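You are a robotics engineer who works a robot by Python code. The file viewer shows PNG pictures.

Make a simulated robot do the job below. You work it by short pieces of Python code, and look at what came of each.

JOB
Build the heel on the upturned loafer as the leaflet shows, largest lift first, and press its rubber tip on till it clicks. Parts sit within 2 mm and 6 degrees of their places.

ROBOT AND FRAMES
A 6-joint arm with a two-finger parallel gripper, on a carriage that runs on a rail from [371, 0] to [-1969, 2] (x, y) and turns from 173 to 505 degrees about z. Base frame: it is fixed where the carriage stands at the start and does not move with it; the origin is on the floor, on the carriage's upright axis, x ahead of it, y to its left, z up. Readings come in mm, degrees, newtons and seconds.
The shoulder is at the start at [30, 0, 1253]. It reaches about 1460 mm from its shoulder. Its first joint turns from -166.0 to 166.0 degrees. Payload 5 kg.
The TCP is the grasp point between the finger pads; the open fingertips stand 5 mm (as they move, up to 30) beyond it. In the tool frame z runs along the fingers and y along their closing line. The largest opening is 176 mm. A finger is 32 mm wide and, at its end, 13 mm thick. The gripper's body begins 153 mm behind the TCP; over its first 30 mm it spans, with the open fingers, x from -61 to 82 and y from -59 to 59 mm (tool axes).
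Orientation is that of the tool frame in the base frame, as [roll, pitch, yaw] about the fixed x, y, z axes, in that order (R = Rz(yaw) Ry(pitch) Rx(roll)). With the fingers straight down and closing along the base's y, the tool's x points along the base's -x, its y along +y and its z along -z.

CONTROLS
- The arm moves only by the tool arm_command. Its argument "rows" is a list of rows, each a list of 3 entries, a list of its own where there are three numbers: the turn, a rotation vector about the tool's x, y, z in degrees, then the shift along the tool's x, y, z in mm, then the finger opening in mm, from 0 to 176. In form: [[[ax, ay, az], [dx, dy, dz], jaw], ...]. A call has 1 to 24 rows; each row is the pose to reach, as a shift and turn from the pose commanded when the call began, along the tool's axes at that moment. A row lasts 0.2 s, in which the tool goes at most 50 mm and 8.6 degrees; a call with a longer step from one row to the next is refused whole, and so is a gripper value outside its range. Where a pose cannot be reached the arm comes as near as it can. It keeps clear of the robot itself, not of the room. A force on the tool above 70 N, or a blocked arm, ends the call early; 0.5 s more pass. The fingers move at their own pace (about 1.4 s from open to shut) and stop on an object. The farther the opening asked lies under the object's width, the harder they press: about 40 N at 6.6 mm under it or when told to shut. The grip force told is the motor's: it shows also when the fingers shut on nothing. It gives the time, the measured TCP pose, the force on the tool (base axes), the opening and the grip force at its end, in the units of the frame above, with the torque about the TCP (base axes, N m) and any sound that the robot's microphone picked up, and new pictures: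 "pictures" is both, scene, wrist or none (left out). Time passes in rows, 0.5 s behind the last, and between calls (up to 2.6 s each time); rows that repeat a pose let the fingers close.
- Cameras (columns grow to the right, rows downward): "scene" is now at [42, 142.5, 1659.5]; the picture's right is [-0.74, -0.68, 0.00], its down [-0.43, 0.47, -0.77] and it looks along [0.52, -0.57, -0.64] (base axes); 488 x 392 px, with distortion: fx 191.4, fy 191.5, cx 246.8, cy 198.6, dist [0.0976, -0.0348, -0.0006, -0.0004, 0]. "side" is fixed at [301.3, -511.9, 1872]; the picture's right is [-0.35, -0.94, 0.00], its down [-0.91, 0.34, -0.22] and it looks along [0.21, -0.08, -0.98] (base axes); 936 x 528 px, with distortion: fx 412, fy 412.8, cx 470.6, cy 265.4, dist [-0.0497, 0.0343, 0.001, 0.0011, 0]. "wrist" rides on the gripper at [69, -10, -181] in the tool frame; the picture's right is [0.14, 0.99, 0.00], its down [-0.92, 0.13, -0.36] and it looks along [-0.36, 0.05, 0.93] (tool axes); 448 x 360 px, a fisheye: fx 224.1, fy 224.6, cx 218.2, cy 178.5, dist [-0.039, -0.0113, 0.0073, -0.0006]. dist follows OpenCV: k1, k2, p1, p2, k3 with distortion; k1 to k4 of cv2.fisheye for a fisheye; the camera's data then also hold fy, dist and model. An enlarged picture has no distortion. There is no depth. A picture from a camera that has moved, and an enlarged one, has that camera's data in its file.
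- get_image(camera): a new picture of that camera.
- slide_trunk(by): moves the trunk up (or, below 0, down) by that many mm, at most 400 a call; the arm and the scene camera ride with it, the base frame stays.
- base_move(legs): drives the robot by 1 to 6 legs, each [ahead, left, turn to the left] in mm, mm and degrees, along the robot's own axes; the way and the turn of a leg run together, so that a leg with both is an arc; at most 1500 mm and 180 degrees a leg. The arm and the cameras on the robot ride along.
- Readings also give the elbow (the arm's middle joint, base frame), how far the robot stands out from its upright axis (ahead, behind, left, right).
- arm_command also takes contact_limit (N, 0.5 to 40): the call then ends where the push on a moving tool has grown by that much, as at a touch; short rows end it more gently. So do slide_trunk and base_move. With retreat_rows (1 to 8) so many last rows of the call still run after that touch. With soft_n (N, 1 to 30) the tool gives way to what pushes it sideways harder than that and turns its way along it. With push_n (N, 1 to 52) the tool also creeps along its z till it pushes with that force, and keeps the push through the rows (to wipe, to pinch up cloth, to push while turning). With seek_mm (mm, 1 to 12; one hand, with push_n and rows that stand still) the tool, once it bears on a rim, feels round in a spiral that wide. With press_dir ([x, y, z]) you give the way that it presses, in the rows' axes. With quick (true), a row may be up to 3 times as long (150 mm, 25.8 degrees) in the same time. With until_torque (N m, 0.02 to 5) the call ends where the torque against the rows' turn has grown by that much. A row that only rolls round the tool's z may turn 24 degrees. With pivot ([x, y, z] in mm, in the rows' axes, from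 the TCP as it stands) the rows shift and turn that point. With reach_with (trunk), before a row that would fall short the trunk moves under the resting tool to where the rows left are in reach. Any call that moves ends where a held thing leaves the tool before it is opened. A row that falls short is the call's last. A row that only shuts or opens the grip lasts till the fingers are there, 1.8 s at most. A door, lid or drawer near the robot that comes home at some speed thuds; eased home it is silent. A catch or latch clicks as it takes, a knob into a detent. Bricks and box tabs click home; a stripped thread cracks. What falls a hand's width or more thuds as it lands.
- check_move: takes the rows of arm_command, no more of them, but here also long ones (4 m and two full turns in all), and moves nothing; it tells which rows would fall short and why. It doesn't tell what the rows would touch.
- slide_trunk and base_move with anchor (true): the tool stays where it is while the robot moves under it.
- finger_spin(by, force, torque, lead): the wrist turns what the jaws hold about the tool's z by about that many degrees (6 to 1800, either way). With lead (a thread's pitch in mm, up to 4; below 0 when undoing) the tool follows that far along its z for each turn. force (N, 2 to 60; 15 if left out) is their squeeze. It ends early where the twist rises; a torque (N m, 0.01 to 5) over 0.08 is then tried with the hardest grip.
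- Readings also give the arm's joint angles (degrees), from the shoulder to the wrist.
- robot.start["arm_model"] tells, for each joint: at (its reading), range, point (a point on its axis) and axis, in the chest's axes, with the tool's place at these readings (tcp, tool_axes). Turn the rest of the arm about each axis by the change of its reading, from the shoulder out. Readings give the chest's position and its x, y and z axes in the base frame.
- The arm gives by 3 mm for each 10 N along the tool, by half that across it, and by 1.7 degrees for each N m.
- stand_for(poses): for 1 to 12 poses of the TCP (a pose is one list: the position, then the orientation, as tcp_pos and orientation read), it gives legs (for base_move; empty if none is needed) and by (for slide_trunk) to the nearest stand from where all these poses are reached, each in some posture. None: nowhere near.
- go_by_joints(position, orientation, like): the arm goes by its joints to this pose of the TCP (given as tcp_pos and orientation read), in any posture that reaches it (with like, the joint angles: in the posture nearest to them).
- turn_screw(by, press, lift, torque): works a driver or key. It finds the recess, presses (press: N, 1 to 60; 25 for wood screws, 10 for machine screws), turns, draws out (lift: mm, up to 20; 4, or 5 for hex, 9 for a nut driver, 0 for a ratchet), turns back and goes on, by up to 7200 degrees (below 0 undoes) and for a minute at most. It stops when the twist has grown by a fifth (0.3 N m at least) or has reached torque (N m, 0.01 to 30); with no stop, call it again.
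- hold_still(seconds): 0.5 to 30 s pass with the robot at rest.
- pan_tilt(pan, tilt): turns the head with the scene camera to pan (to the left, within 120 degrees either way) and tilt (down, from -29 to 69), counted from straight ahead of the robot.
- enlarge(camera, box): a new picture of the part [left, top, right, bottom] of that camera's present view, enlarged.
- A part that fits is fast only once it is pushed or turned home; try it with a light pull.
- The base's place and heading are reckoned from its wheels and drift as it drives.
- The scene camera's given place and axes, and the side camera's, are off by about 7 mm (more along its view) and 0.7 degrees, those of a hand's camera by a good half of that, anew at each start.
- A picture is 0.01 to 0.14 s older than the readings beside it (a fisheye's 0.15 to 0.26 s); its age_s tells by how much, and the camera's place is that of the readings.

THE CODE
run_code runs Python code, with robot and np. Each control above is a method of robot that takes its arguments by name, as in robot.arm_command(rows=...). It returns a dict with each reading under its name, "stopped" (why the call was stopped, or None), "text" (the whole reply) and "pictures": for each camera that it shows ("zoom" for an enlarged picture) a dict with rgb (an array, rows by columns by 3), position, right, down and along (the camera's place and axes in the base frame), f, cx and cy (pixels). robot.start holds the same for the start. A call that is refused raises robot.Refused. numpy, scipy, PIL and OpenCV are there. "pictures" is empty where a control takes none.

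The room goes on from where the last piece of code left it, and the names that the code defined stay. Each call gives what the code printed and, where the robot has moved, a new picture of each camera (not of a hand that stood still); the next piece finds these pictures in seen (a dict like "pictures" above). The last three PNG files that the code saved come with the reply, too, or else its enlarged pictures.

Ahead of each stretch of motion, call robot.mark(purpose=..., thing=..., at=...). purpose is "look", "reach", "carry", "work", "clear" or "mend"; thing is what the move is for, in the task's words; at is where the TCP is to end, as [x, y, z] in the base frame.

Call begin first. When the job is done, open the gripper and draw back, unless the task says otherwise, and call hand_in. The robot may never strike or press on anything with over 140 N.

Request:
begin()

```text
The code runs in /workdir/runs/start0.
time: 0.0
tcp_pos: [89.6, -651.7, 1190.3]
orientation: [-179.9, 0.0, 180.0]
ft_force: [-0.4, 0.0, -0.5]
wrist_torque: [-0.02, -0.02, -0.03]
finger_gap: 175.8
finger_force: 0.0
joint angles: [84.8, 23.2, 0.0, 113.1, 0.0, 43.7, -84.8]
elbow: [58.7, -292.3, 1831.7]
trunk travel left (down, up): [-220.0, 130.0]
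robot x, y, heading: [0.7, -1.4, -0.1]
stands out: [601.0, 2200.0, 350.0, 772.0]
chest position: [0.5, -0.5, 1252.4]
chest axes: [[1.0, 0.0, 0.0], [0.0, 1.0, 0.0], [0.0, 0.0, 1.0]]
head pan, tilt: [-47.5, 39.6]
at 0 s; pictures: scene, wrist, side
```

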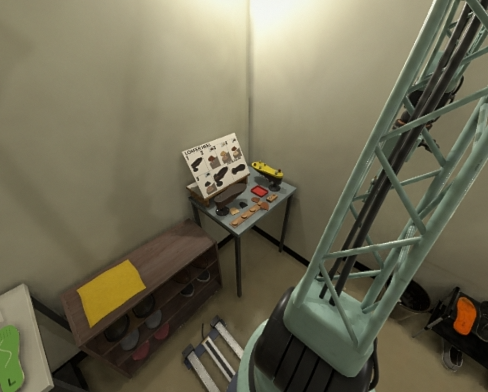

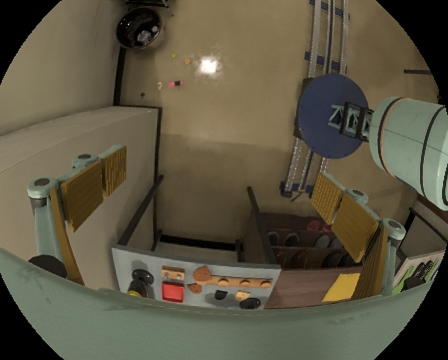

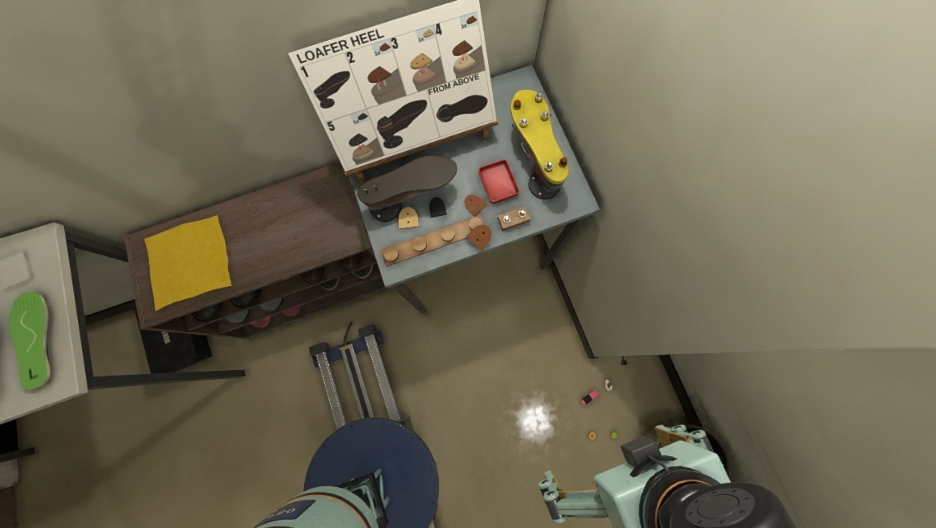

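```python
from PIL import Image
import cv2, json
def save(p,name):
    Image.fromarray(np.asarray(p['rgb']).astype('uint8')).save(name)
print({k:v for k,v in robot.start.items() if k not in('pictures',)})
r=robot.enlarge(camera='side',box=[280,0,510,180]); zl=r['pictures']['zoom']; print(r['text']); print({k:v for k,v in zl.items() if k!='rgb'}, zl['rgb'].shape)
save(zl,'leaf.png')
r=robot.enlarge(camera='side',box=[345,140,545,290]); zt=r['pictures']['zoom']; print(r['text']); save(zt,'table.png')
r=robot.enlarge(camera='scene',box=[175,125,305,245]); zs=r['pictures']['zoom']; print(r['text']); save(zs,'scene.png')
```

```text
{'stopped': None, 'text': 'time: 0.0\ntcp_pos: [89.6, -651.7, 1190.3]\norientation: [-179.9, 0.0, 180.0]\nft_force: [-0.4, 0.0, -0.5]\nwrist_torque: [-0.02, -0.02, -0.03]\nfinger_gap: 175.8\nfinger_force: 0.0\njoint angles: [84.8, 23.2, 0.0, 113.1, 0.0, 43.7, -84.8]\nelbow: [58.7, -292.3, 1831.7]\ntrunk travel left (down, up): [-220.0, 130.0]\nrobot x, y, heading: [0.7, -1.4, -0.1]\nstands out: [601.0, 2200.0, 350.0, 772.0]\nchest position: [0.5, -0.5, 1252.4]\nchest axes: [[1.0, 0.0, 0.0], [0.0, 1.0, 0.0], [0.0, 0.0, 1.0]]\nhead pan, tilt: [-47.5, 39.6]', 'time': 0.0, 'tcp_pos': [89.6, -651.7, 1190.3], 'orientation': [-179.9, 0.0, 180.0], 'ft_force': [-0.4, 0.0, -0.5], 'wrist_torque': [-0.02, -0.02, -0.03], 'finger_gap': 175.8, 'finger_force': 0.0, 'joint angles': [84.8, 23.2, 0.0, 113.1, 0.0, 43.7, -84.8], 'elbow': [58.7, -292.3, 1831.7], 'trunk travel left (down, up)': [-220.0, 130.0], 'robot x, y, heading': [0.7, -1.4, -0.1], 'stands out': [601.0, 2200.0, 350.0, 772.0], 'chest position': [0.5, -0.5, 1252.4], 'chest axes': [[1.0, 0.0, 0.0], [0.0, 1.0, 0.0], [0.0, 0.0, 1.0]], 'head pan, tilt': [-47.5, 39.6], 'arm_model': {'at': [84.81, 23.17, 0.0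, 113.09, -0.01, 43.74, -84.81], 'range': [[-164.0, 164.0], [-84.0, 118.0], [0.0, 0.0], [2.0, 147.0], [-164.0, 164.0], [-115.0, 115.0], [-172.0, 172.0]], 'point': [[30.0, 0.0, -178.0], [30.0, 0.0, 0.0], [36.9, -76.4, 179.2], [56.9, -295.8, 579.5], [69.2, -431.8, 501.8], [89.2, -652.1, 270.7], [89.2, -652.1, 200.7]], 'axis': [[0.0, 0.0, -1.0], [0.9959, 0.0904, 0.0], [0.0, 0.0, 0.0], [0.9959, 0.0904, 0.0], [0.0625, -0.6885, -0.7225], [0.9959, 0.0905, -0.0001], [-0.0001, 0.0001, -1.0]], 'slides': [False, False, False, False, False, False, False], 'tcp': [89.2, -652.0, -62.3], 'tool_axes': [[-1.0, 0.0, 0.0001], [0.0, 1.0, 0.0001], [-0.0001, 0.0001, -1.0]]}}
2.84 times; it has an f, cx and cy of its own
{'position': array([ 301.3, -511.9, 1872. ]), 'right': array([-0.3473, -0.9377,  0.    ]), 'down': array([-0.9145,  0.3387, -0.2211]), 'along': array([ 0.2073, -0.0768, -0.9753]), 'f': 1170.2, 'cx': 688.0, 'cy': 768.5, 'age_s': 0.109} (526, 936, 3)
3.48 times; it has an f, cx and cy of its own
3.30 times; it has an f, cx and cy of its own
at 0 s; pictures: leaf.png, table.png, scene.png
```

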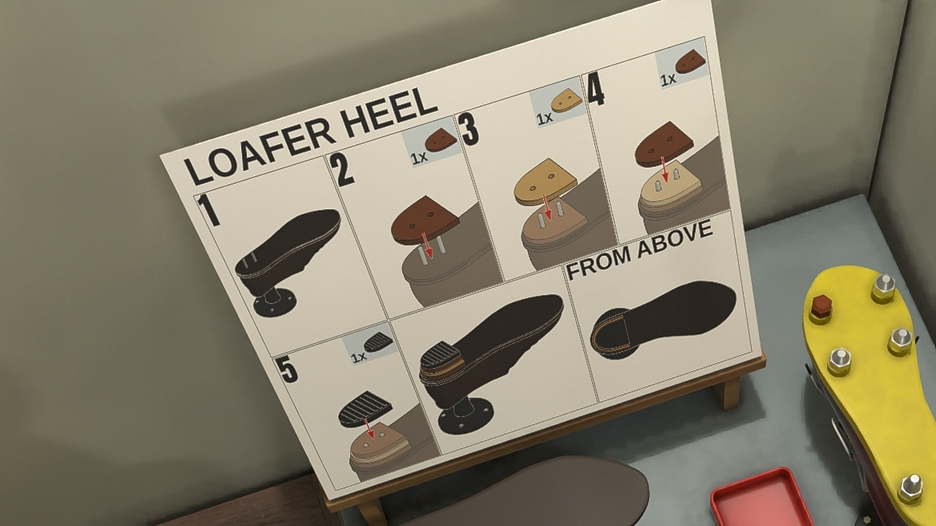

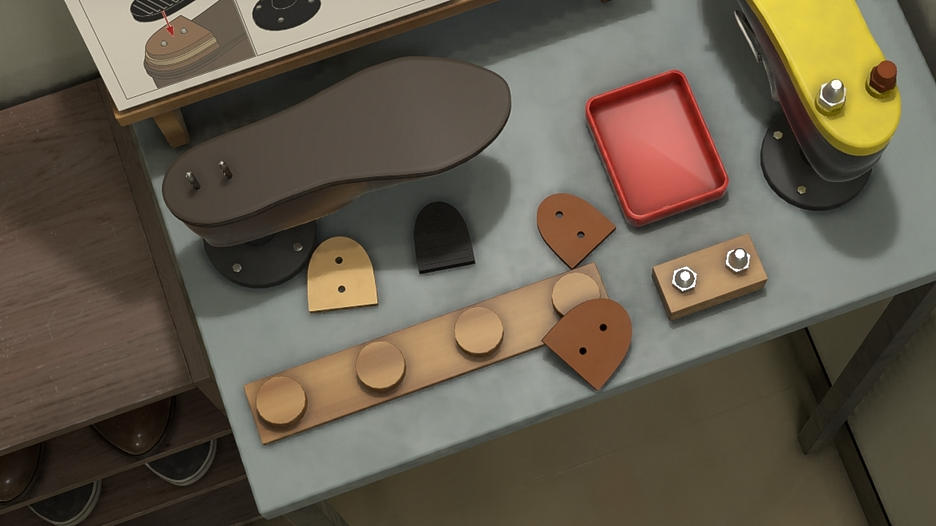

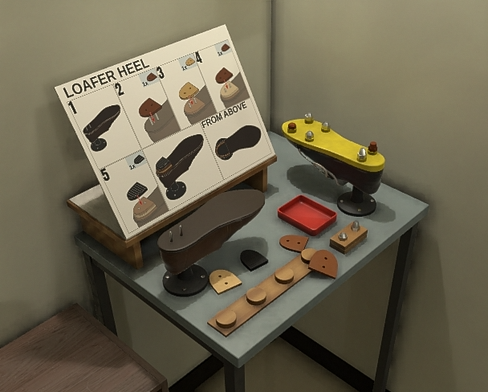

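```python
def Z(cam,box,name=None,up=1):
    r=robot.enlarge(camera=cam,box=box); z=r['pictures']['zoom']
    print(r['text'],{k:v for k,v in z.items() if k!='rgb'}, z['rgb'].shape)
    if name:
        im=Image.fromarray(np.asarray(z['rgb']).astype('uint8'))
        if up!=1: im=im.resize((int(im.width*up),int(im.height*up)),Image.BICUBIC)
        im.save(name)
    return z
z1=Z('side',[390,185,510,260],'a.png')
z2=Z('scene',[210,180,280,236],'b.png',2)
z3=Z('side',[345,160,465,235],'c.png')
```

```text
6.99 times; it has an f, cx and cy of its own {'position': array([ 301.3, -511.9, 1872. ]), 'right': array([-0.3473, -0.9377,  0.    ]), 'down': array([-0.9145,  0.3387, -0.2211]), 'along': array([ 0.2073, -0.0768, -0.9753]), 'f': 2878.0, 'cx': 612.9, 'cy': 563.2, 'age_s': 0.109} (526, 936, 3)
6.99 times; it has an f, cx and cy of its own {'position': array([  42. ,  142.5, 1659.5]), 'right': array([-0.7368, -0.6761,  0.    ]), 'down': array([-0.4311,  0.4698, -0.7703]), 'along': array([ 0.5208, -0.5676, -0.6377]), 'f': 1338.4, 'cx': 256.3, 'cy': 130.5, 'age_s': 0.034} (392, 488, 3)
6.93 times; it has an f, cx and cy of its own {'position': array([ 301.3, -511.9, 1872. ]), 'right': array([-0.3473, -0.9377,  0.    ]), 'down': array([-0.9145,  0.3387, -0.2211]), 'along': array([ 0.2073, -0.0768, -0.9753]), 'f': 2856.1, 'cx': 926.5, 'cy': 736.0, 'age_s': 0.109} (526, 936, 3)
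at 0 s; pictures: a.png, b.png, c.png
```

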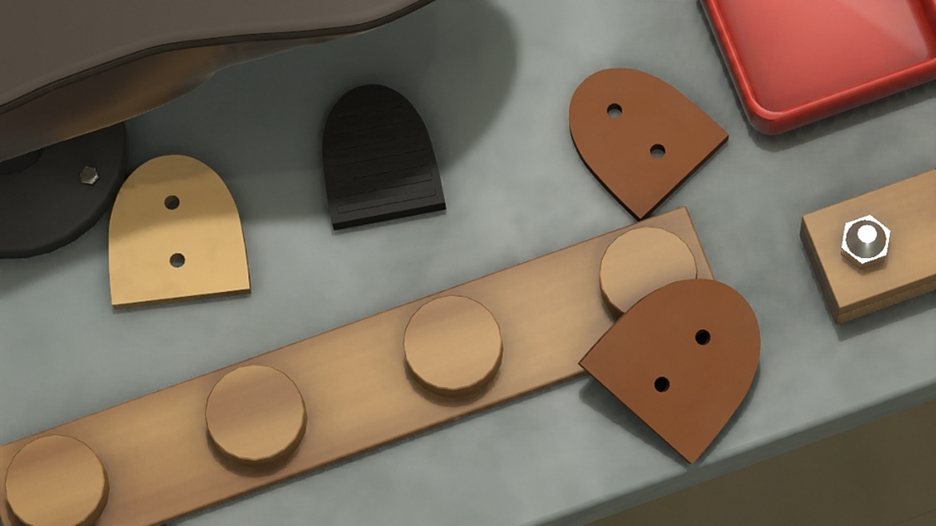

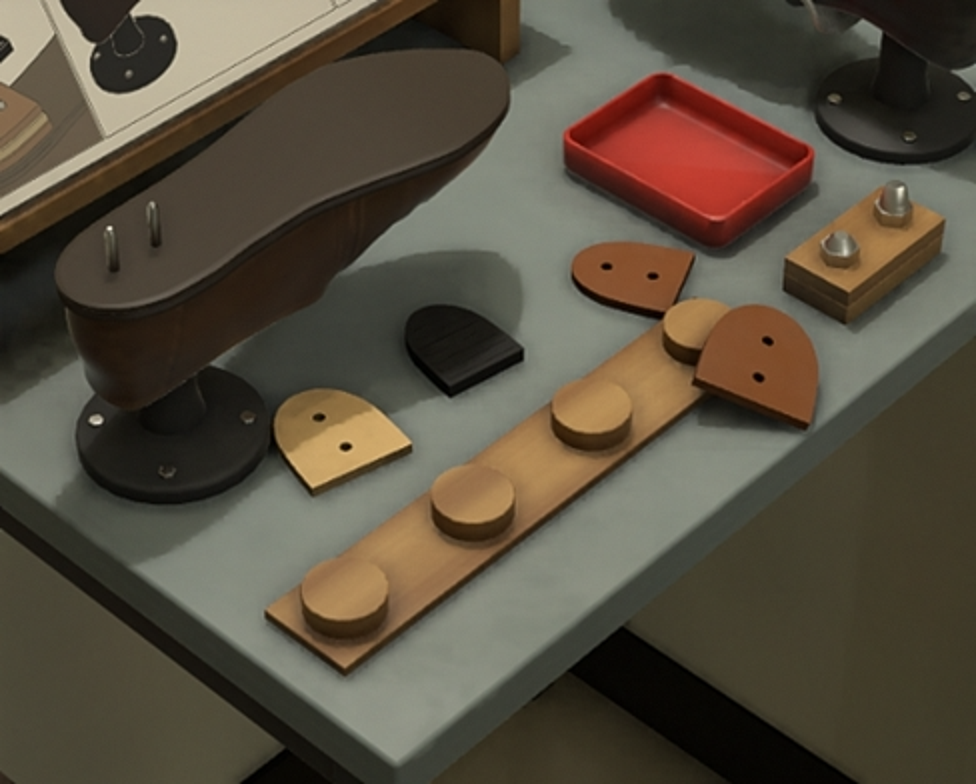

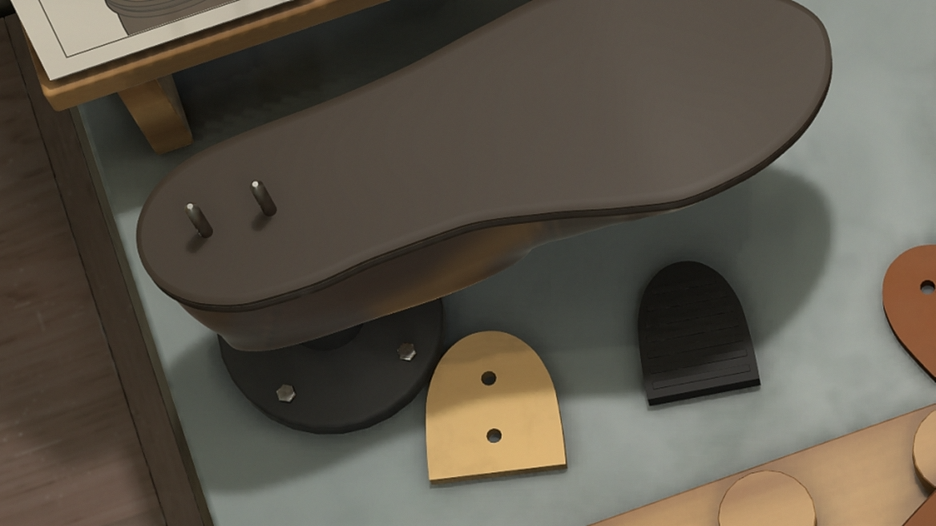

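```python
l1=Z('side',[340,20,490,105],'a.png',1.5)
l2=Z('side',[340,85,495,172],'b.png',1.5)
l3=Z('scene',[180,130,252,200],'c.png',2)
```

```text
5.96 times; it has an f, cx and cy of its own {'position': array([ 301.3, -511.9, 1872. ]), 'right': array([-0.3473, -0.9377,  0.    ]), 'down': array([-0.9145,  0.3387, -0.2211]), 'along': array([ 0.2073, -0.0768, -0.9753]), 'f': 2454.6, 'cx': 806.4, 'cy': 1486.8, 'age_s': 0.109} (526, 936, 3)
5.90 times; it has an f, cx and cy of its own {'position': array([ 301.3, -511.9, 1872. ]), 'right': array([-0.3473, -0.9377,  0.    ]), 'down': array([-0.9145,  0.3387, -0.2211]), 'along': array([ 0.2073, -0.0768, -0.9753]), 'f': 2431.8, 'cx': 786.4, 'cy': 1077.7, 'age_s': 0.109} (526, 936, 3)
5.67 times; it has an f, cx and cy of its own {'position': array([  42. ,  142.5, 1659.5]), 'right': array([-0.7368, -0.6761,  0.    ]), 'down': array([-0.4311,  0.4698, -0.7703]), 'along': array([ 0.5208, -0.5676, -0.6377]), 'f': 1084.3, 'cx': 416.3, 'cy': 383.9, 'age_s': 0.034} (392, 488, 3)
at 0 s; pictures: a.png, b.png, c.png
```

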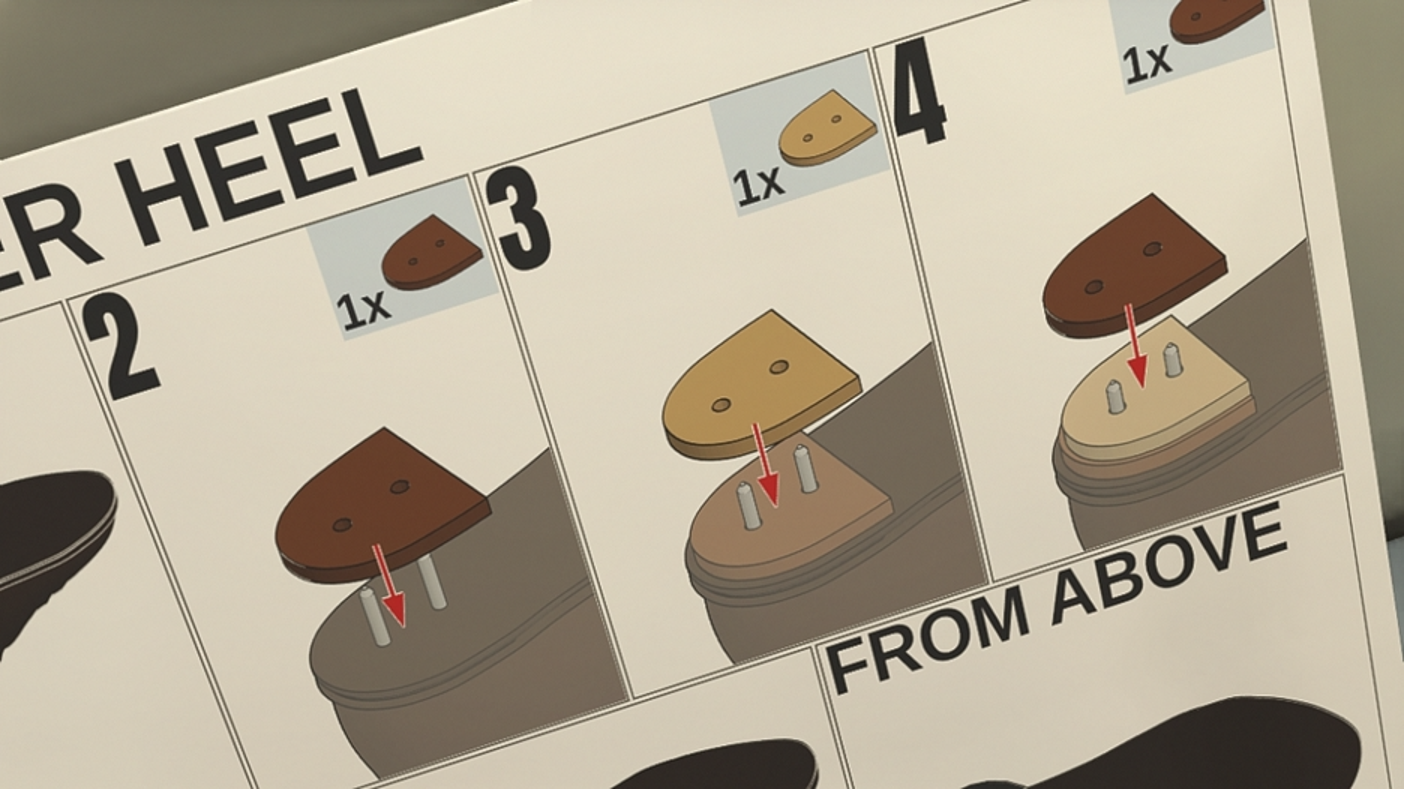

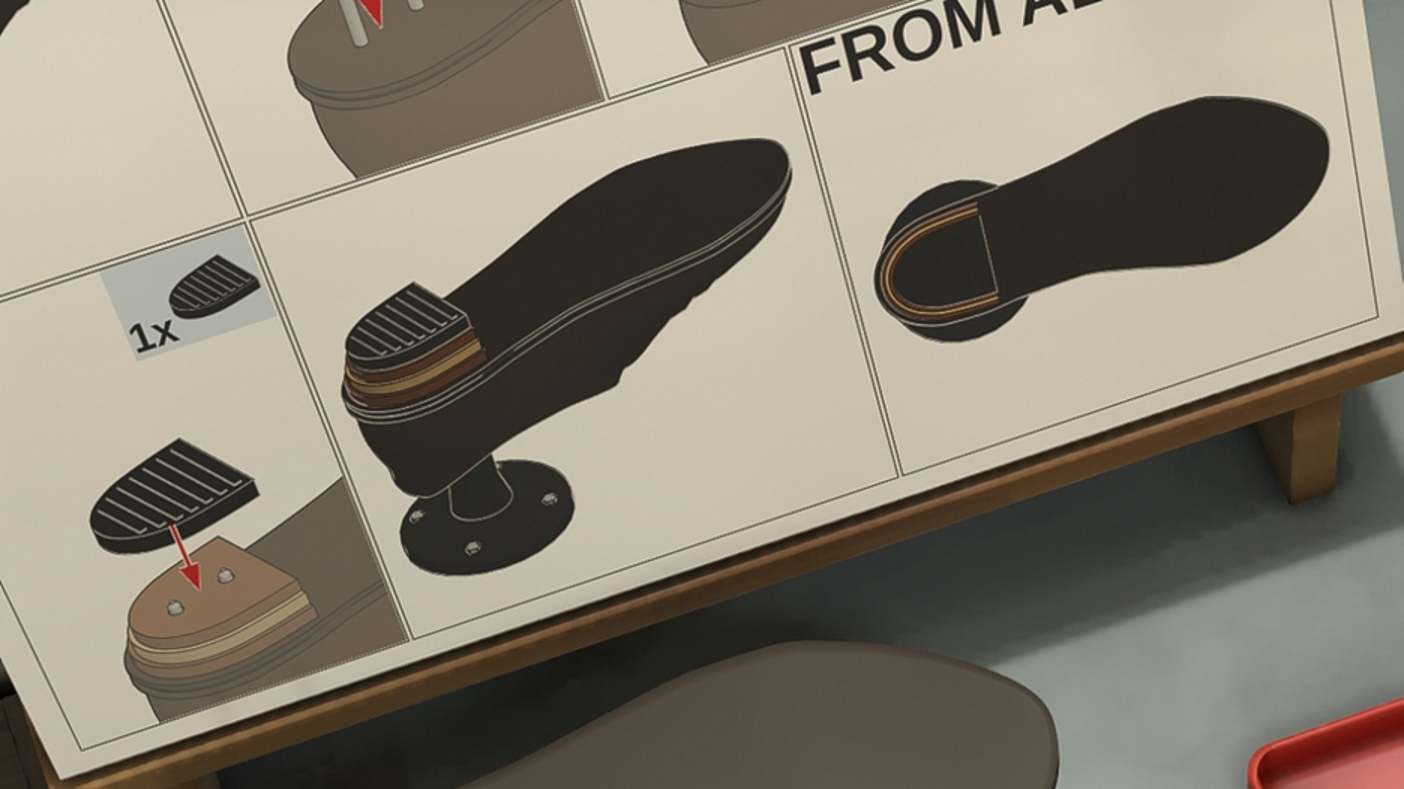

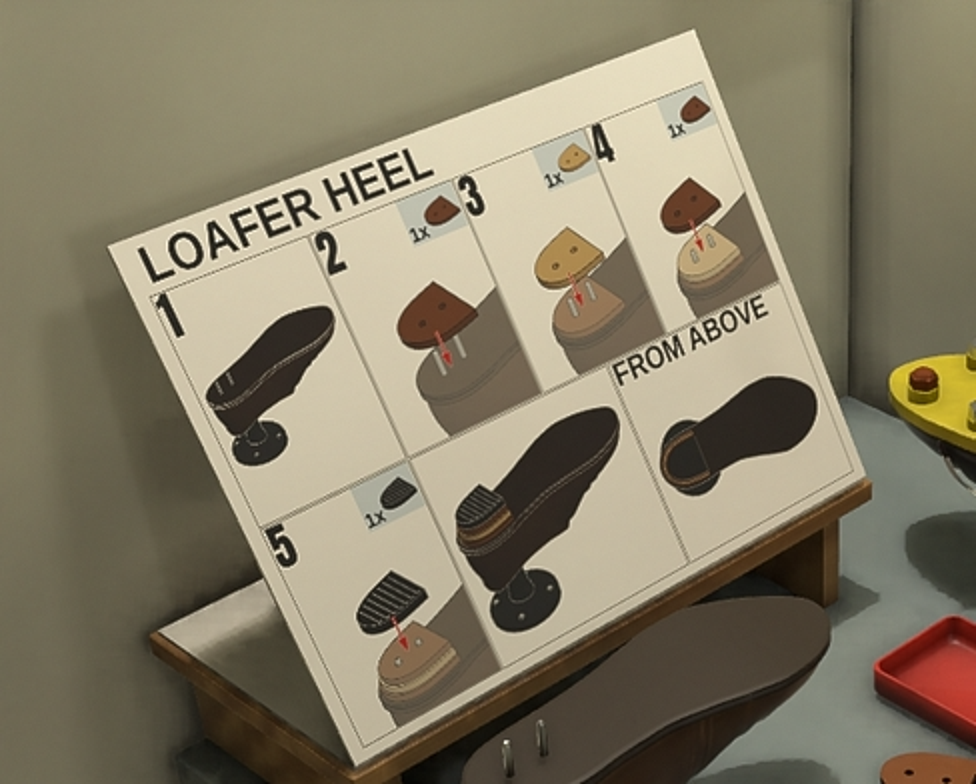

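```python
np.set_printoptions(precision=2,suppress=True,linewidth=150)
from scipy.spatial.transform import Rotation as Rot
from scipy.optimize import least_squares
def ray(z,u,v):
    d=np.array(z['along'])+np.array(z['right'])*(u-z['cx'])/z['f']+np.array(z['down'])*(v-z['cy'])/z['f']
    return np.array(z['position'],float), d/np.linalg.norm(d)
def tri(obs):
    A=np.zeros((3,3));b=np.zeros(3);rs=[ray(*o) for o in obs]
    for p,d in rs:
        M=np.eye(3)-np.outer(d,d);A+=M;b+=M@p
    X=np.linalg.solve(A,b)
    return X,[np.linalg.norm(np.cross(X-p,d)) for p,d in rs]
def onz(z,u,v,h):
    p,d=ray(z,u,v);return p+d*(h-p[2])/d[2]
def proj(z,X):
    d=np.asarray(X,float)-np.array(z['position']);w=d@np.array(z['along'])
    return np.stack([z['cx']+z['f']*(d@np.array(z['right']))/w, z['cy']+z['f']*(d@np.array(z['down']))/w],-1)
h=lambda u,v:((u+.5)/2-.5,(v+.5)/2-.5)
F={'tan_h1':[(z1,172,202),(z2,*h(319.5,417.5))],'tan_h2':[(z1,177.5,260),(z2,*h(345.5,446.5))],
'tan_c1':[(z1,112,305),(z2,*h(312,489))],'tan_c2':[(z1,250,289),(z2,*h(411,446))],
'blk_c1':[(z1,332,222),(z2,*h(450,387))],'blk_c2':[(z1,445,204),(z2,*h(523,351))],
'sm_h1':[(z1,614.5,110.5),(z2,*h(606,266))],'sm_h2':[(z1,657.5,151),(z2,*h(652.5,275.5))],
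'sm_c1':[(z1,639,215),(z2,*h(668,311))],'sm_c2':[(z1,728,136),(z2,*h(694,253))],
'lg_h1':[(z1,702.5,337),(z2,*h(767.5,341))],'lg_h2':[(z1,662,384),(z2,*h(758.5,377.5))],
'lg_c1':[(z1,579,362),(z2,*h(694,379))],'lg_c2':[(z1,692,463),(z2,*h(809,422))],
'p1t':[(z3,190,206),(z2,*h(109,228))],'p2t':[(z3,255,184.5),(z2,*h(151,203))],
'p1b':[(z3,205,232),(z2,*h(113,268))],'p2b':[(z3,269,211),(z2,*h(155,243))],
'post1':[(z1,56,482),(z2,*h(344,590))],'post2':[(z1,255,412),(z2,*h(472,494))],'post3':[(z1,452.5,342),(z2,*h(591,406))],
'bolt1':[(z3,286,393),(z2,*h(167,470))],'bolt2':[(z3,407,351),(z2,*h(248,416))],
}
P={}
for k,o in F.items():
    P[k],e=tri(o);print(k,P[k],np.array(e))
zw0=Z('wrist',[175,245,275,325],'a.png',2)
```

```text
tan_h1 [ 733.18 -481.93  793.39] [4.9 4.9]
tan_h2 [ 709.68 -476.26  793.52] [5.11 5.11]
tan_c1 [ 701.16 -446.23  793.14] [5.15 5.15]
tan_c2 [ 689.35 -499.2   790.9 ] [5.12 5.12]
blk_c1 [ 702.68 -538.86  793.84] [4.42 4.42]
blk_c2 [ 695.21 -583.18  792.28] [4.84 4.84]
sm_h1 [ 708.78 -660.08  791.65] [4.55 4.55]
sm_h2 [ 686.62 -670.21  791.78] [4.45 4.45]
sm_c1 [ 663.46 -654.07  792.08] [3.98 3.98]
sm_c2 [ 683.08 -698.88  791.08] [4.49 4.49]
lg_h1 [ 604.26 -657.91  804.94] [4.28 4.28]
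lg_h2 [ 592.76 -636.86  802.23] [4.35 4.35]
lg_c1 [ 610.23 -609.19  808.98] [4.28 4.28]
lg_c2 [ 561.83 -637.67  792.18] [4.63 4.63]
p1t [ 777.03 -406.27  929.28] [5. 5.]
p2t [ 776.89 -430.29  929.18] [5. 5.]
p1b [ 776.84 -405.86  907.01] [5.22 5.22]
p2b [ 776.6  -430.03  906.82] [5.15 5.15]
post1 [ 637.19 -404.57  804.29] [5.36 5.36]
post2 [ 636.74 -485.22  804.72] [5.12 5.12]
post3 [ 636.66 -566.26  804.04] [4.72 4.72]
bolt1 [ 752.44 -404.42  801.16] [5.5 5.5]
bolt2 [ 752.59 -454.9   800.43] [5.23 5.23]
3.63 times; it has an f, cx and cy of its own {'position': array([  20.1, -660.8, 1371.4]), 'right': array([-0.14,  0.99,  0.  ]), 'down': array([0.92, 0.13, 0.36]), 'along': array([ 0.36,  0.05, -0.93]), 'f': 813.5, 'cx': 191.6, 'cy': -230.1, 'age_s': 0.238} (448, 448, 3)
at 0 s; pictures: a.png
```

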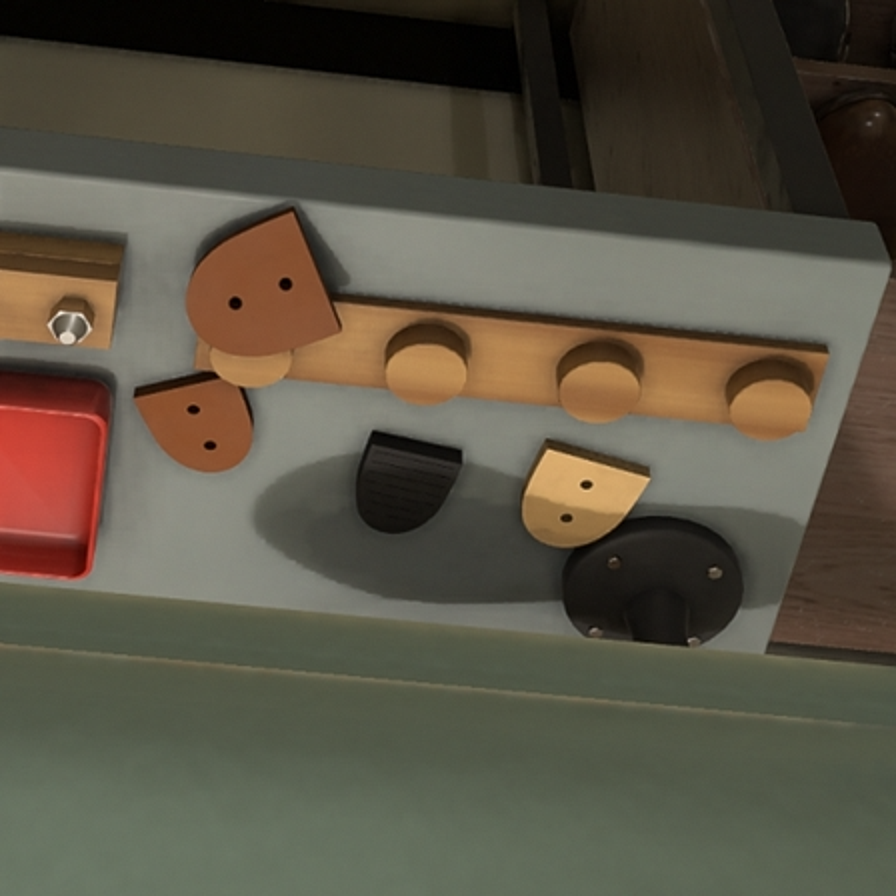

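```python
g1=Z('side',[520,400,760,528],'a.png',1.3)
w=robot.get_image(camera='wrist')['pictures']['wrist']
print({k:v for k,v in w.items() if k!='rgb'})
Image.fromarray(w['rgb']).resize((1344,1080),Image.BICUBIC).save('b.png')
g2=Z('wrist',[10,130,150,290],'c.png',2)
print(robot.start['pictures'].keys())
print([m for m in dir(robot) if not m.startswith('_')])
```

```text
3.83 times; it has an f, cx and cy of its own {'position': array([ 301.3, -511.9, 1872. ]), 'right': array([-0.35, -0.94,  0.  ]), 'down': array([-0.91,  0.34, -0.22]), 'along': array([ 0.21, -0.08, -0.98]), 'f': 1579.7, 'cx': -190.0, 'cy': -505.5, 'age_s': 0.109} (526, 936, 3)
{'position': array([  20.1, -660.8, 1371.4]), 'right': array([-0.14,  0.99,  0.  ]), 'down': array([0.92, 0.13, 0.36]), 'along': array([ 0.36,  0.05, -0.93]), 'f': 224.1, 'cx': 218.2, 'cy': 178.5, 'fy': 224.6, 'dist': array([-0.04, -0.01,  0.01, -0.  ]), 'model': 'fisheye', 'age_s': 0.238}
1.36 times; it has an f, cx and cy of its own {'position': array([  20.1, -660.8, 1371.4]), 'right': array([-0.14,  0.99,  0.  ]), 'down': array([0.92, 0.13, 0.36]), 'along': array([ 0.36,  0.05, -0.93]), 'f': 304.9, 'cx': 544.8, 'cy': 131.6, 'age_s': 0.238} (448, 448, 3)
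dict_keys(['scene', 'wrist', 'side'])
['Refused', 'start']
at 0 s; pictures: a.png, b.png, c.png
```

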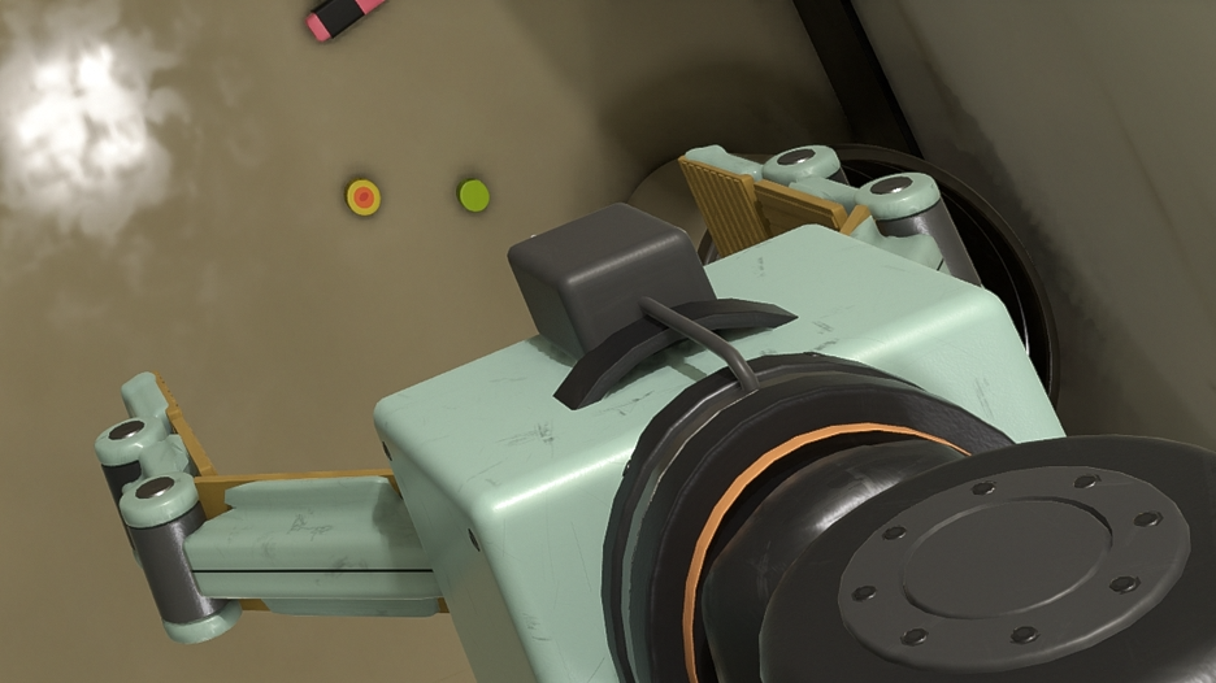

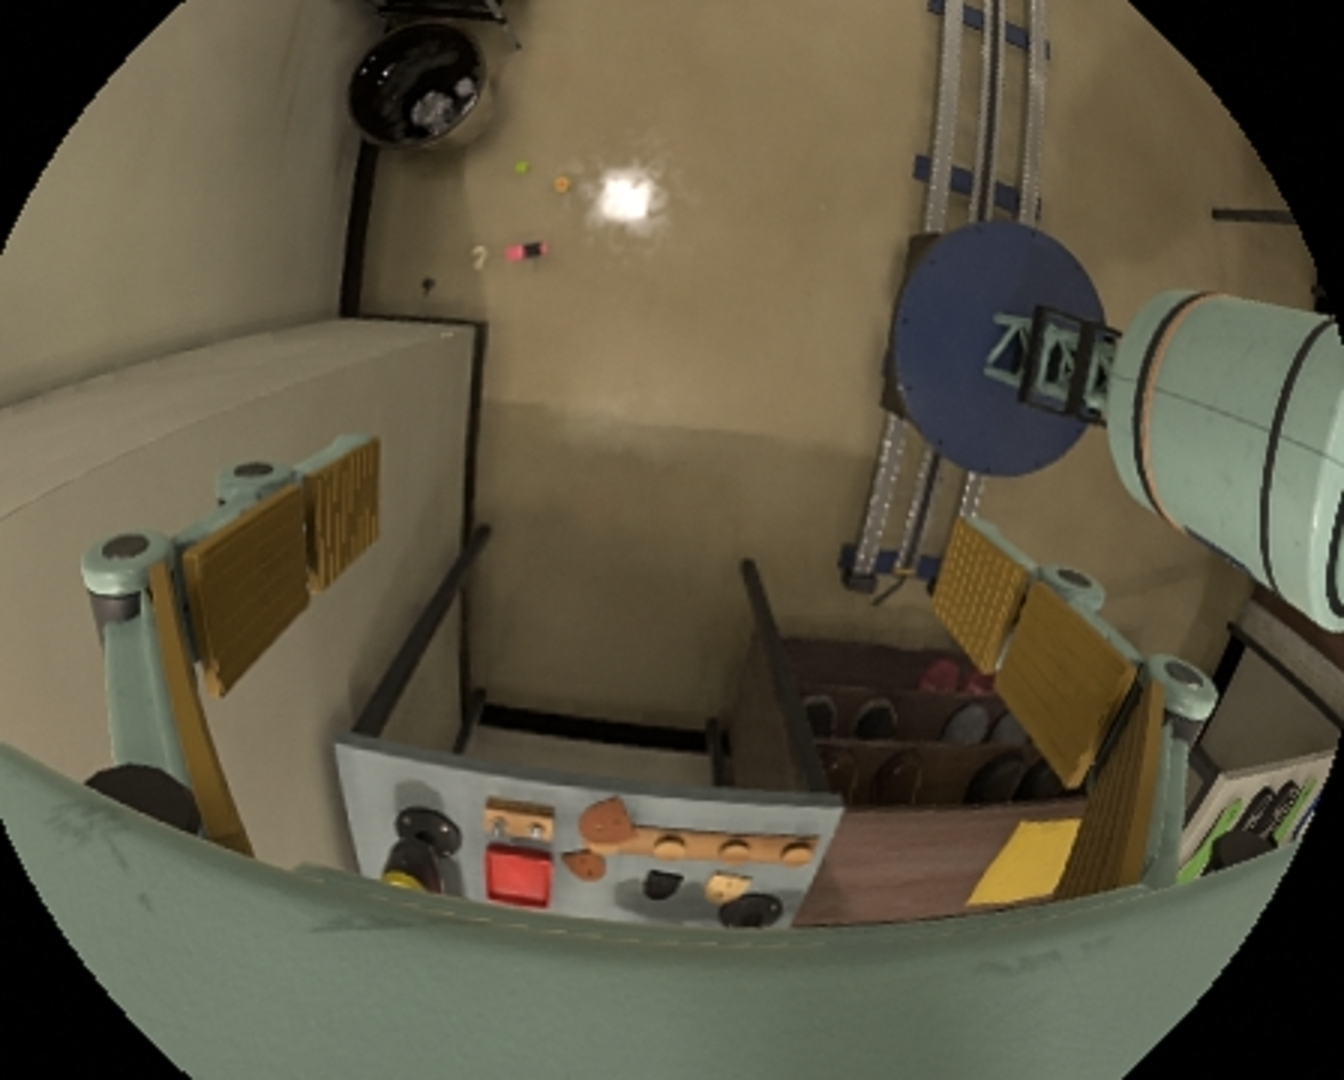

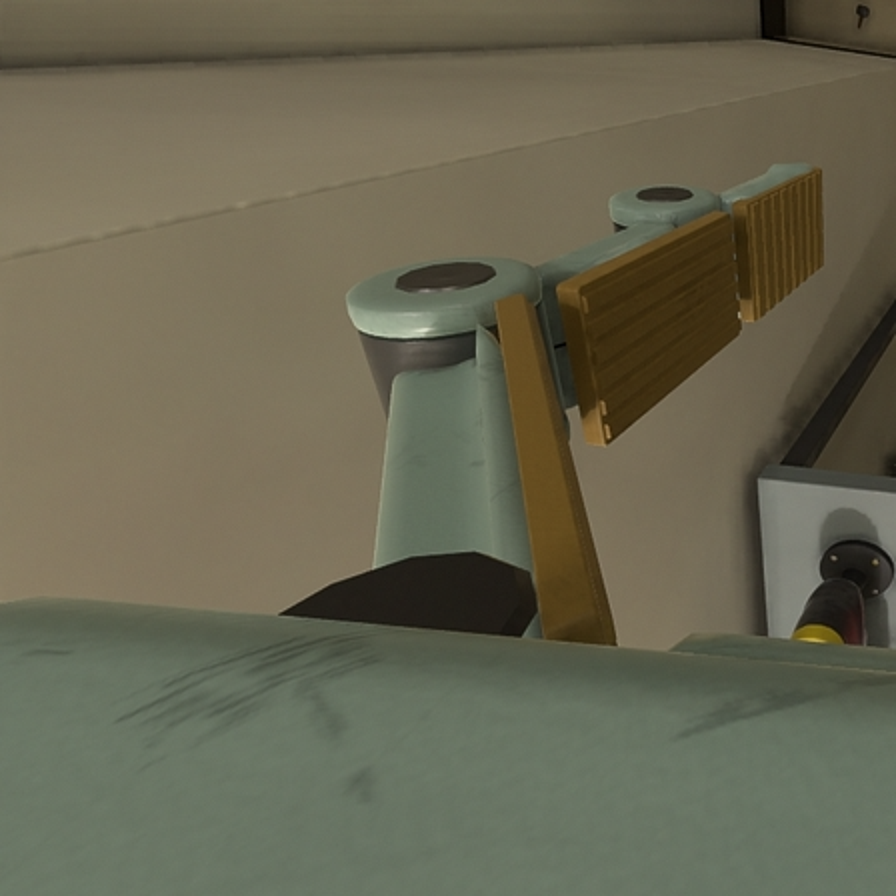

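```python
def Zq(cam,box):
    return robot.enlarge(camera=cam,box=[float(b) for b in box])['pictures']['zoom']
def sv(z,name,up=1):
    a=z['rgb'] if isinstance(z,dict) else z
    im=Image.fromarray(np.asarray(a).astype('uint8'))
    if up!=1: im=im.resize((int(im.width*up),int(im.height*up)),Image.BICUBIC)
    im.save(name)
fl0=Zq('wrist',[78,135,148,205]); fr0=Zq('wrist',[295,162,365,232])
sv(fl0,'a.png',2); sv(fr0,'b.png',2)
def Rof(o): return Rot.from_euler('xyz',o,degrees=True).as_matrix()
def camR(z): return np.stack([z['right'],z['down'],z['along']],1)
R0=Rof(robot.start['orientation']);p0=np.array(robot.start['tcp_pos'])
with np.printoptions(precision=4):
    print(R0.T@(w['position']-p0)); print(R0.T@camR(w)); print(w['dist'])
    print([(z['f'],z['cx'],z['cy']) for z in (fl0,fr0)])
# leaflet corners
print('leaf TL',tri([(zl,160,155),(l3,*h(108,246))]))
print('leaf BL',tri([(zl,331,499),(l3,*h(355,766))]))
print('leaf BR',tri([(zl,762,354),(l3,*h(866,476))]))
print('ledge R',tri([(zl,767,358),(l3,*h(872,483))]))
for uv in [(137,235),(160,285),(230,305),(300,285),(400,245),(480,222),(560,212),(620,208),(680,201),(760,160),(820,90)]:
    print(onz(z3,*uv,907))
print('table corner',tri([(zt,263,517),(z2,*h(398,765))]))
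print('board',tri([(zt,263,442),(z2,*h(345,668))]),tri([(zt,244,385),(z2,*h(266,612))]), onz(z1,686,208,790))
```

```text
[  69.5      -9.4161 -181.0838]
[[ 0.1367 -0.9231 -0.3594]
 [ 0.9906  0.1267  0.0517]
 [-0.0022 -0.363   0.9317]]
[-0.039  -0.0113  0.0073 -0.0006]
[(1047.5, 788.6, 272.6), (991.0, -356.4, 121.5)]
leaf TL (array([1013.91, -367.96, 1151.02]), [np.float64(4.030372607151205), np.float64(4.030372607151524)])
leaf BL (array([ 867.01, -368.5 ,  884.16]), [np.float64(5.807412596481795), np.float64(5.807412596481246)])
leaf BR (array([ 867.71, -794.14,  879.71]), [np.float64(2.970397938938382), np.float64(2.970397938938443)])
ledge R (array([ 866.42, -799.1 ,  872.38]), [np.float64(3.1324693418186054), np.float64(3.1324693418185934)])
[ 779.12 -385.17  907.  ]
[ 757.86 -387.35  907.  ]
[ 741.83 -408.67  907.  ]
[ 740.39 -434.52  907.  ]
[ 742.51 -472.95  907.  ]
[ 740.91 -502.78  907.  ]
[ 734.53 -531.12  907.  ]
[ 728.47 -551.96  907.  ]
[ 723.49 -573.19  907.  ]
[ 728.46 -605.67  907.  ]
[ 746.72 -635.43  907.  ]
table corner (array([ 559.8 , -360.7 ,  788.25]), [np.float64(6.898872053784097), np.float64(6.898872053784037)])
board (array([ 612.98, -380.08,  792.66]), [np.float64(4.971538860831879), np.float64(4.971538860831697)]) (array([ 661.85, -379.89,  792.05]), [np.float64(5.081302296823371), np.float64(5.081302296823488)]) [ 656.65 -674.45  790.  ]
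at 0 s; pictures: a.png, b.png
```

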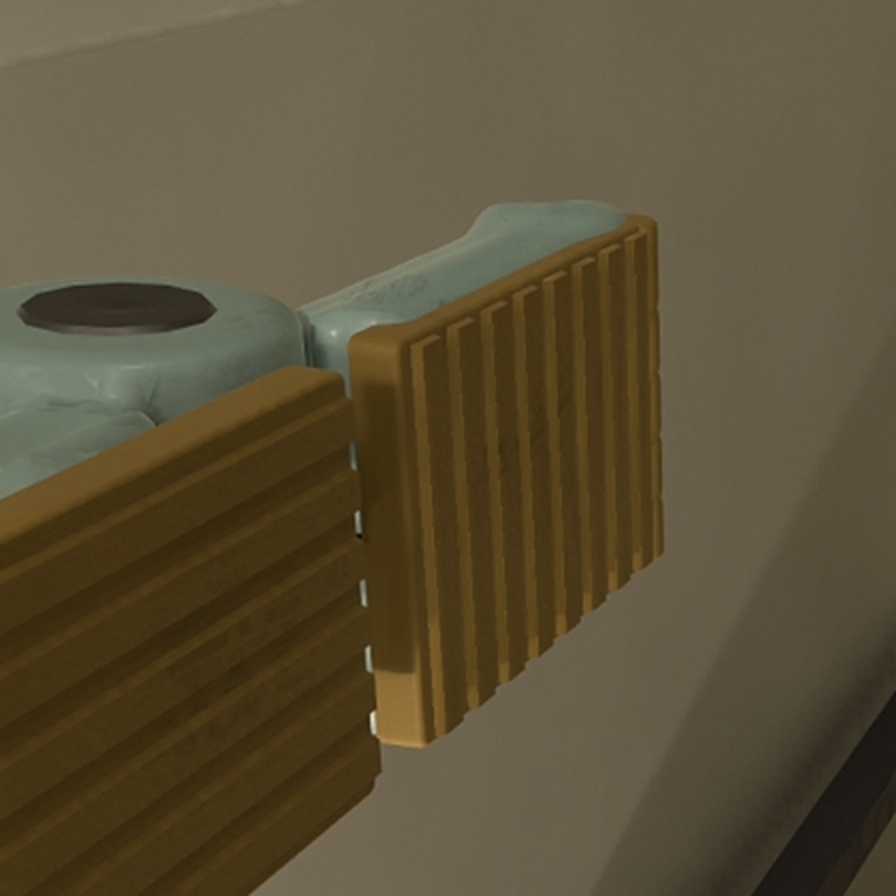

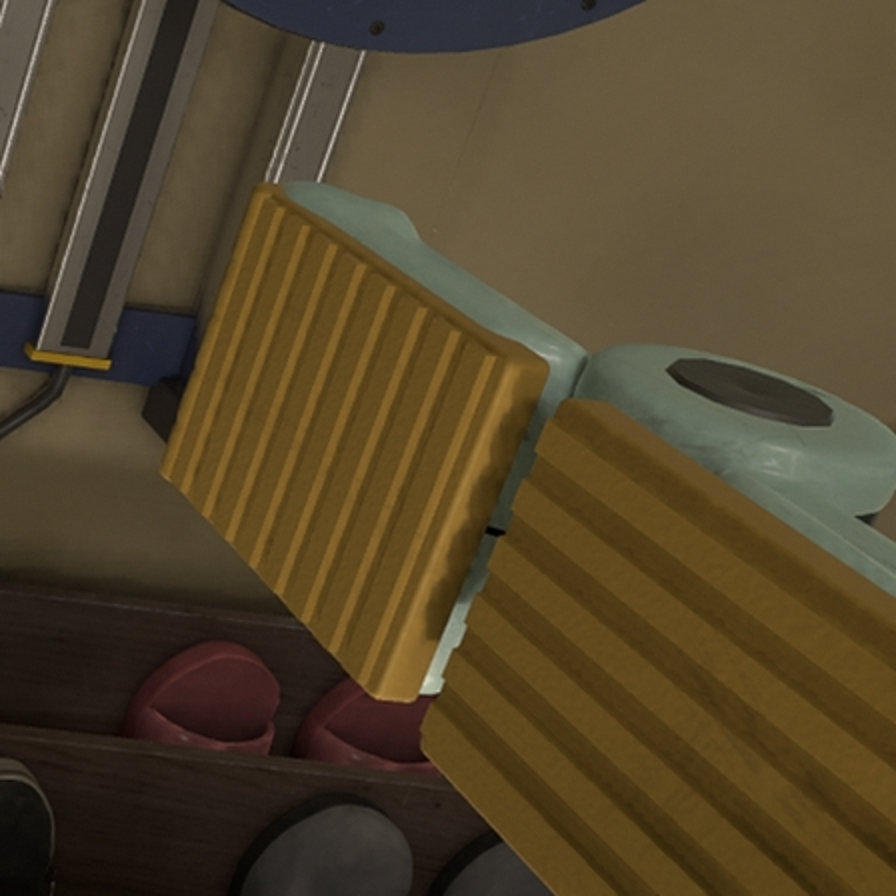

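```python
def tool_ray(z,u,v,p,R):
    o,d=ray(z,u,v);return R.T@(o-p),R.T@d
for z,y,pts in((fl0,-88,[(657,220),(663,553),(412,345),(432,742)]),(fr0,88,[(256,187),(161,473),(500,360),(374,697)])):
    for uv in pts:
        o,d=tool_ray(z,*h(*uv),p0,R0);print(o+d*(y-o[1])/d[1])
Rdown=np.diag([-1.,1,-1])
def Rz(a): return Rot.from_euler('z',a,degrees=True).as_matrix()
def rv(v): return Rot.from_rotvec(v,degrees=True).as_matrix()
def unit(v): v=np.asarray(v,float);return v/np.linalg.norm(v)
S={'p':p0.copy(),'R':Rdown.copy(),'jaw':176.}   # commanded
last=robot.start
def meas(r=None):
    r=r or last
    return np.array(r['tcp_pos'],float),Rof(r['orientation'])
def mkrows(poses):
    rows=[]
    for p,R,j in poses:
        rows.append([[round(float(a),3) for a in Rot.from_matrix(S['R'].T@R).as_rotvec(degrees=True)],[round(float(a),3) for a in S['R'].T@(p-S['p'])],round(float(j),2)])
    return rows
def ease(n,acc=0.3):
    t=(np.arange(n)+.5)/n
    v=np.minimum(1,np.minimum(t,1-t)/acc); v=np.sin(v*np.pi/2)
    return np.cumsum(v)/v.sum()
def line(p,R,j,n=None,acc=0.3,vmax=35,wmax=7):
    p=np.asarray(p,float)
    dv=Rot.from_matrix(R@S['R'].T).as_rotvec(degrees=True)
    if n is None:
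        for n in range(2,25):
            m=np.diff(np.r_[0,ease(n,acc)]).max()
            if m*np.linalg.norm(p-S['p'])<=vmax and m*np.linalg.norm(dv)<=wmax:break
    return [(S['p']+s*(p-S['p']),rv(dv*s)@S['R'],j) for s in ease(n,acc)]
LOG=[]
def go(poses,**kw):
    global last
    r=robot.arm_command(rows=mkrows(poses),**kw);last=r
    if r['stopped'] is None and 'push_n' not in kw and 'soft_n' not in kw:
        S['p'],S['R'],S['jaw']=poses[-1][0].copy(),poses[-1][1].copy(),poses[-1][2]
    else:
        S['p'],S['R']=meas(r);S['jaw']=poses[-1][2]
    LOG.append(r)
    print(r['text'])
    pm,Rm=meas(r);print('meas-cmd',pm-S['p'],Rot.from_matrix(Rm@S['R'].T).as_rotvec(degrees=True))
    return r
ps=line([480,-630,1050],Rz(-100)@Rdown,84,wmax=7.5)
print(len(ps));print(robot.check_move(rows=mkrows(ps))['text'])
```

```text
[ 15.73 -88.    11.65]
[-17.75 -88.    11.36]
[ 16.19 -88.   -32.44]
[-16.07 -88.   -33.34]
[20.74 88.   -8.8 ]
[-9.16 88.   -8.92]
[ 21.16  88.   -47.94]
[ -7.93  88.   -48.71]
18
every row is in reach
at 0 s; pictures: scene, wrist, side
```

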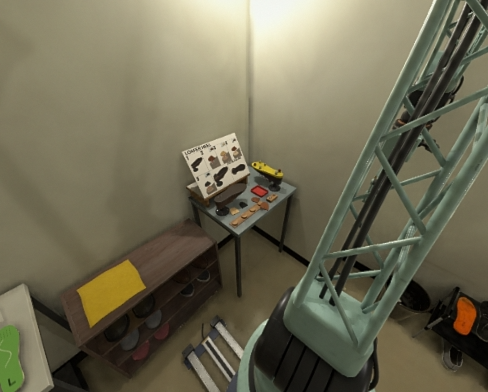

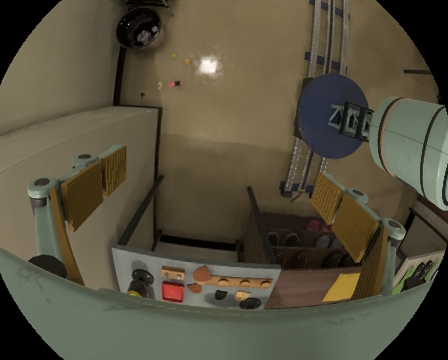

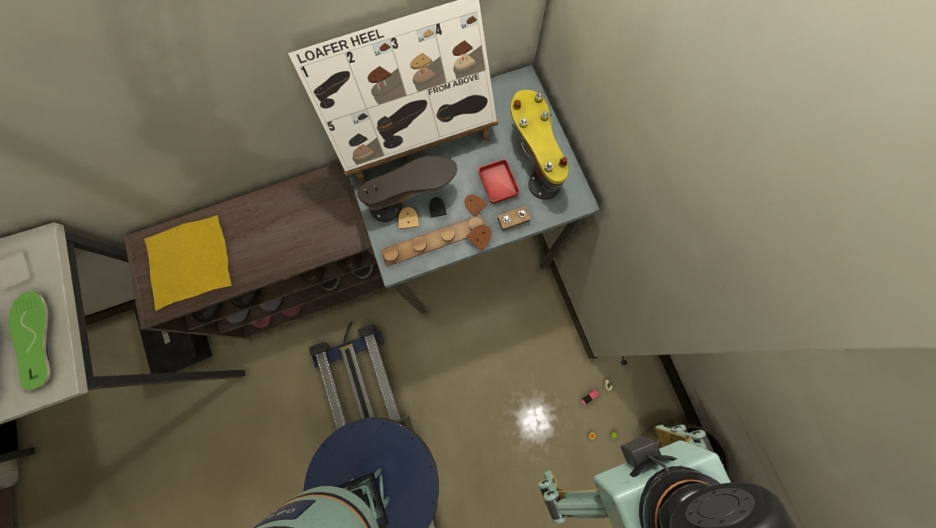

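```python
def fish_proj(w,X):
    d=camR(w).T@(np.asarray(X,float)-w['position']);r=np.hypot(d[0],d[1]);th=np.arctan2(r,d[2]);k=w['dist']
    td=th*(1+k[0]*th**2+k[1]*th**4+k[2]*th**6+k[3]*th**8)
    return np.array([w['cx']+w['f']*td*d[0]/r,w['cy']+w['fy']*td*d[1]/r])
def zoomat(w,X,size):
    u,v=fish_proj(w,X);s=size/2
    u=np.clip(u,s,448-s);v=np.clip(v,s,360-s)
    return Zq('wrist',[u-s,v-s,u+s,v+s])
V={}
V[0]=dict(p=p0,R=R0,w=w,z={'a':zoomat(w,[640,-650,795],48),'b':zoomat(w,[700,-480,795],52)})
robot.mark(purpose='reach',thing='largest lift',at=[590,-648,825])
r=go(ps)
w1=robot.get_image(camera='wrist')['pictures']['wrist']
p,R=meas()
V[1]=dict(p=p,R=R,w=w1,gap=r['finger_gap'],z={'lg':zoomat(w1,[600,-645,800],60),'sm':zoomat(w1,[695,-665,792],56),'tan':zoomat(w1,[720,-475,792],56),'blk':zoomat(w1,[720,-565,792],56),'pins':zoomat(w1,[777,-418,918],50)})
def sheet(zs,name,up=1.5,cols=3):
    ims=[np.asarray(z['rgb'] if isinstance(z,dict) else z) for z in zs]
    H=max(i.shape[0] for i in ims);W=max(i.shape[1] for i in ims);cols=min(cols,len(ims));rows=-(-len(ims)//cols)
    out=np.zeros((H*rows,W*cols,3),'uint8')
    for k,i in enumerate(ims): out[(k//cols)*H:(k//cols)*H+i.shape[0],(k%cols)*W:(k%cols)*W+i.shape[1]]=i
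    sv(out,name,up)
sheet(list(V[1]['z'].values()),'a.png',1)
sheet(list(V[0]['z'].values()),'b.png',1)
```

```text
time: 4.2
tcp_pos: [478.7, -628.9, 1051.0]
orientation: [-180.0, 0.2, 80.0]
ft_force: [-0.2, -0.8, 0.8]
wrist_torque: [0.04, -0.01, -0.03]
finger_gap: 84.0
finger_force: 0.1
joint angles: [54.5, 39.4, 0.0, 102.5, 0.0, 38.0, 45.5]
elbow: [291.0, -364.3, 1725.3]
joints allow a turn about the tool's z of: [120.0, -210.0]
trunk travel left (down, up): [-220.0, 130.0]
robot x, y, heading: [0.7, -1.4, -0.1]
stands out: [601.0, 2200.0, 350.0, 701.0]
chest position: [0.3, -0.5, 1252.5]
chest axes: [[1.0, 0.0, 0.0002], [0.0, 1.0, 0.0], [-0.0002, 0.0, 1.0]]
head pan, tilt: [-47.5, 39.6]
meas-cmd [-1.3  1.1  1. ] [-0.2   0.03 -0.  ]
at 4 s; pictures: scene, wrist, side, a.png, b.png
```

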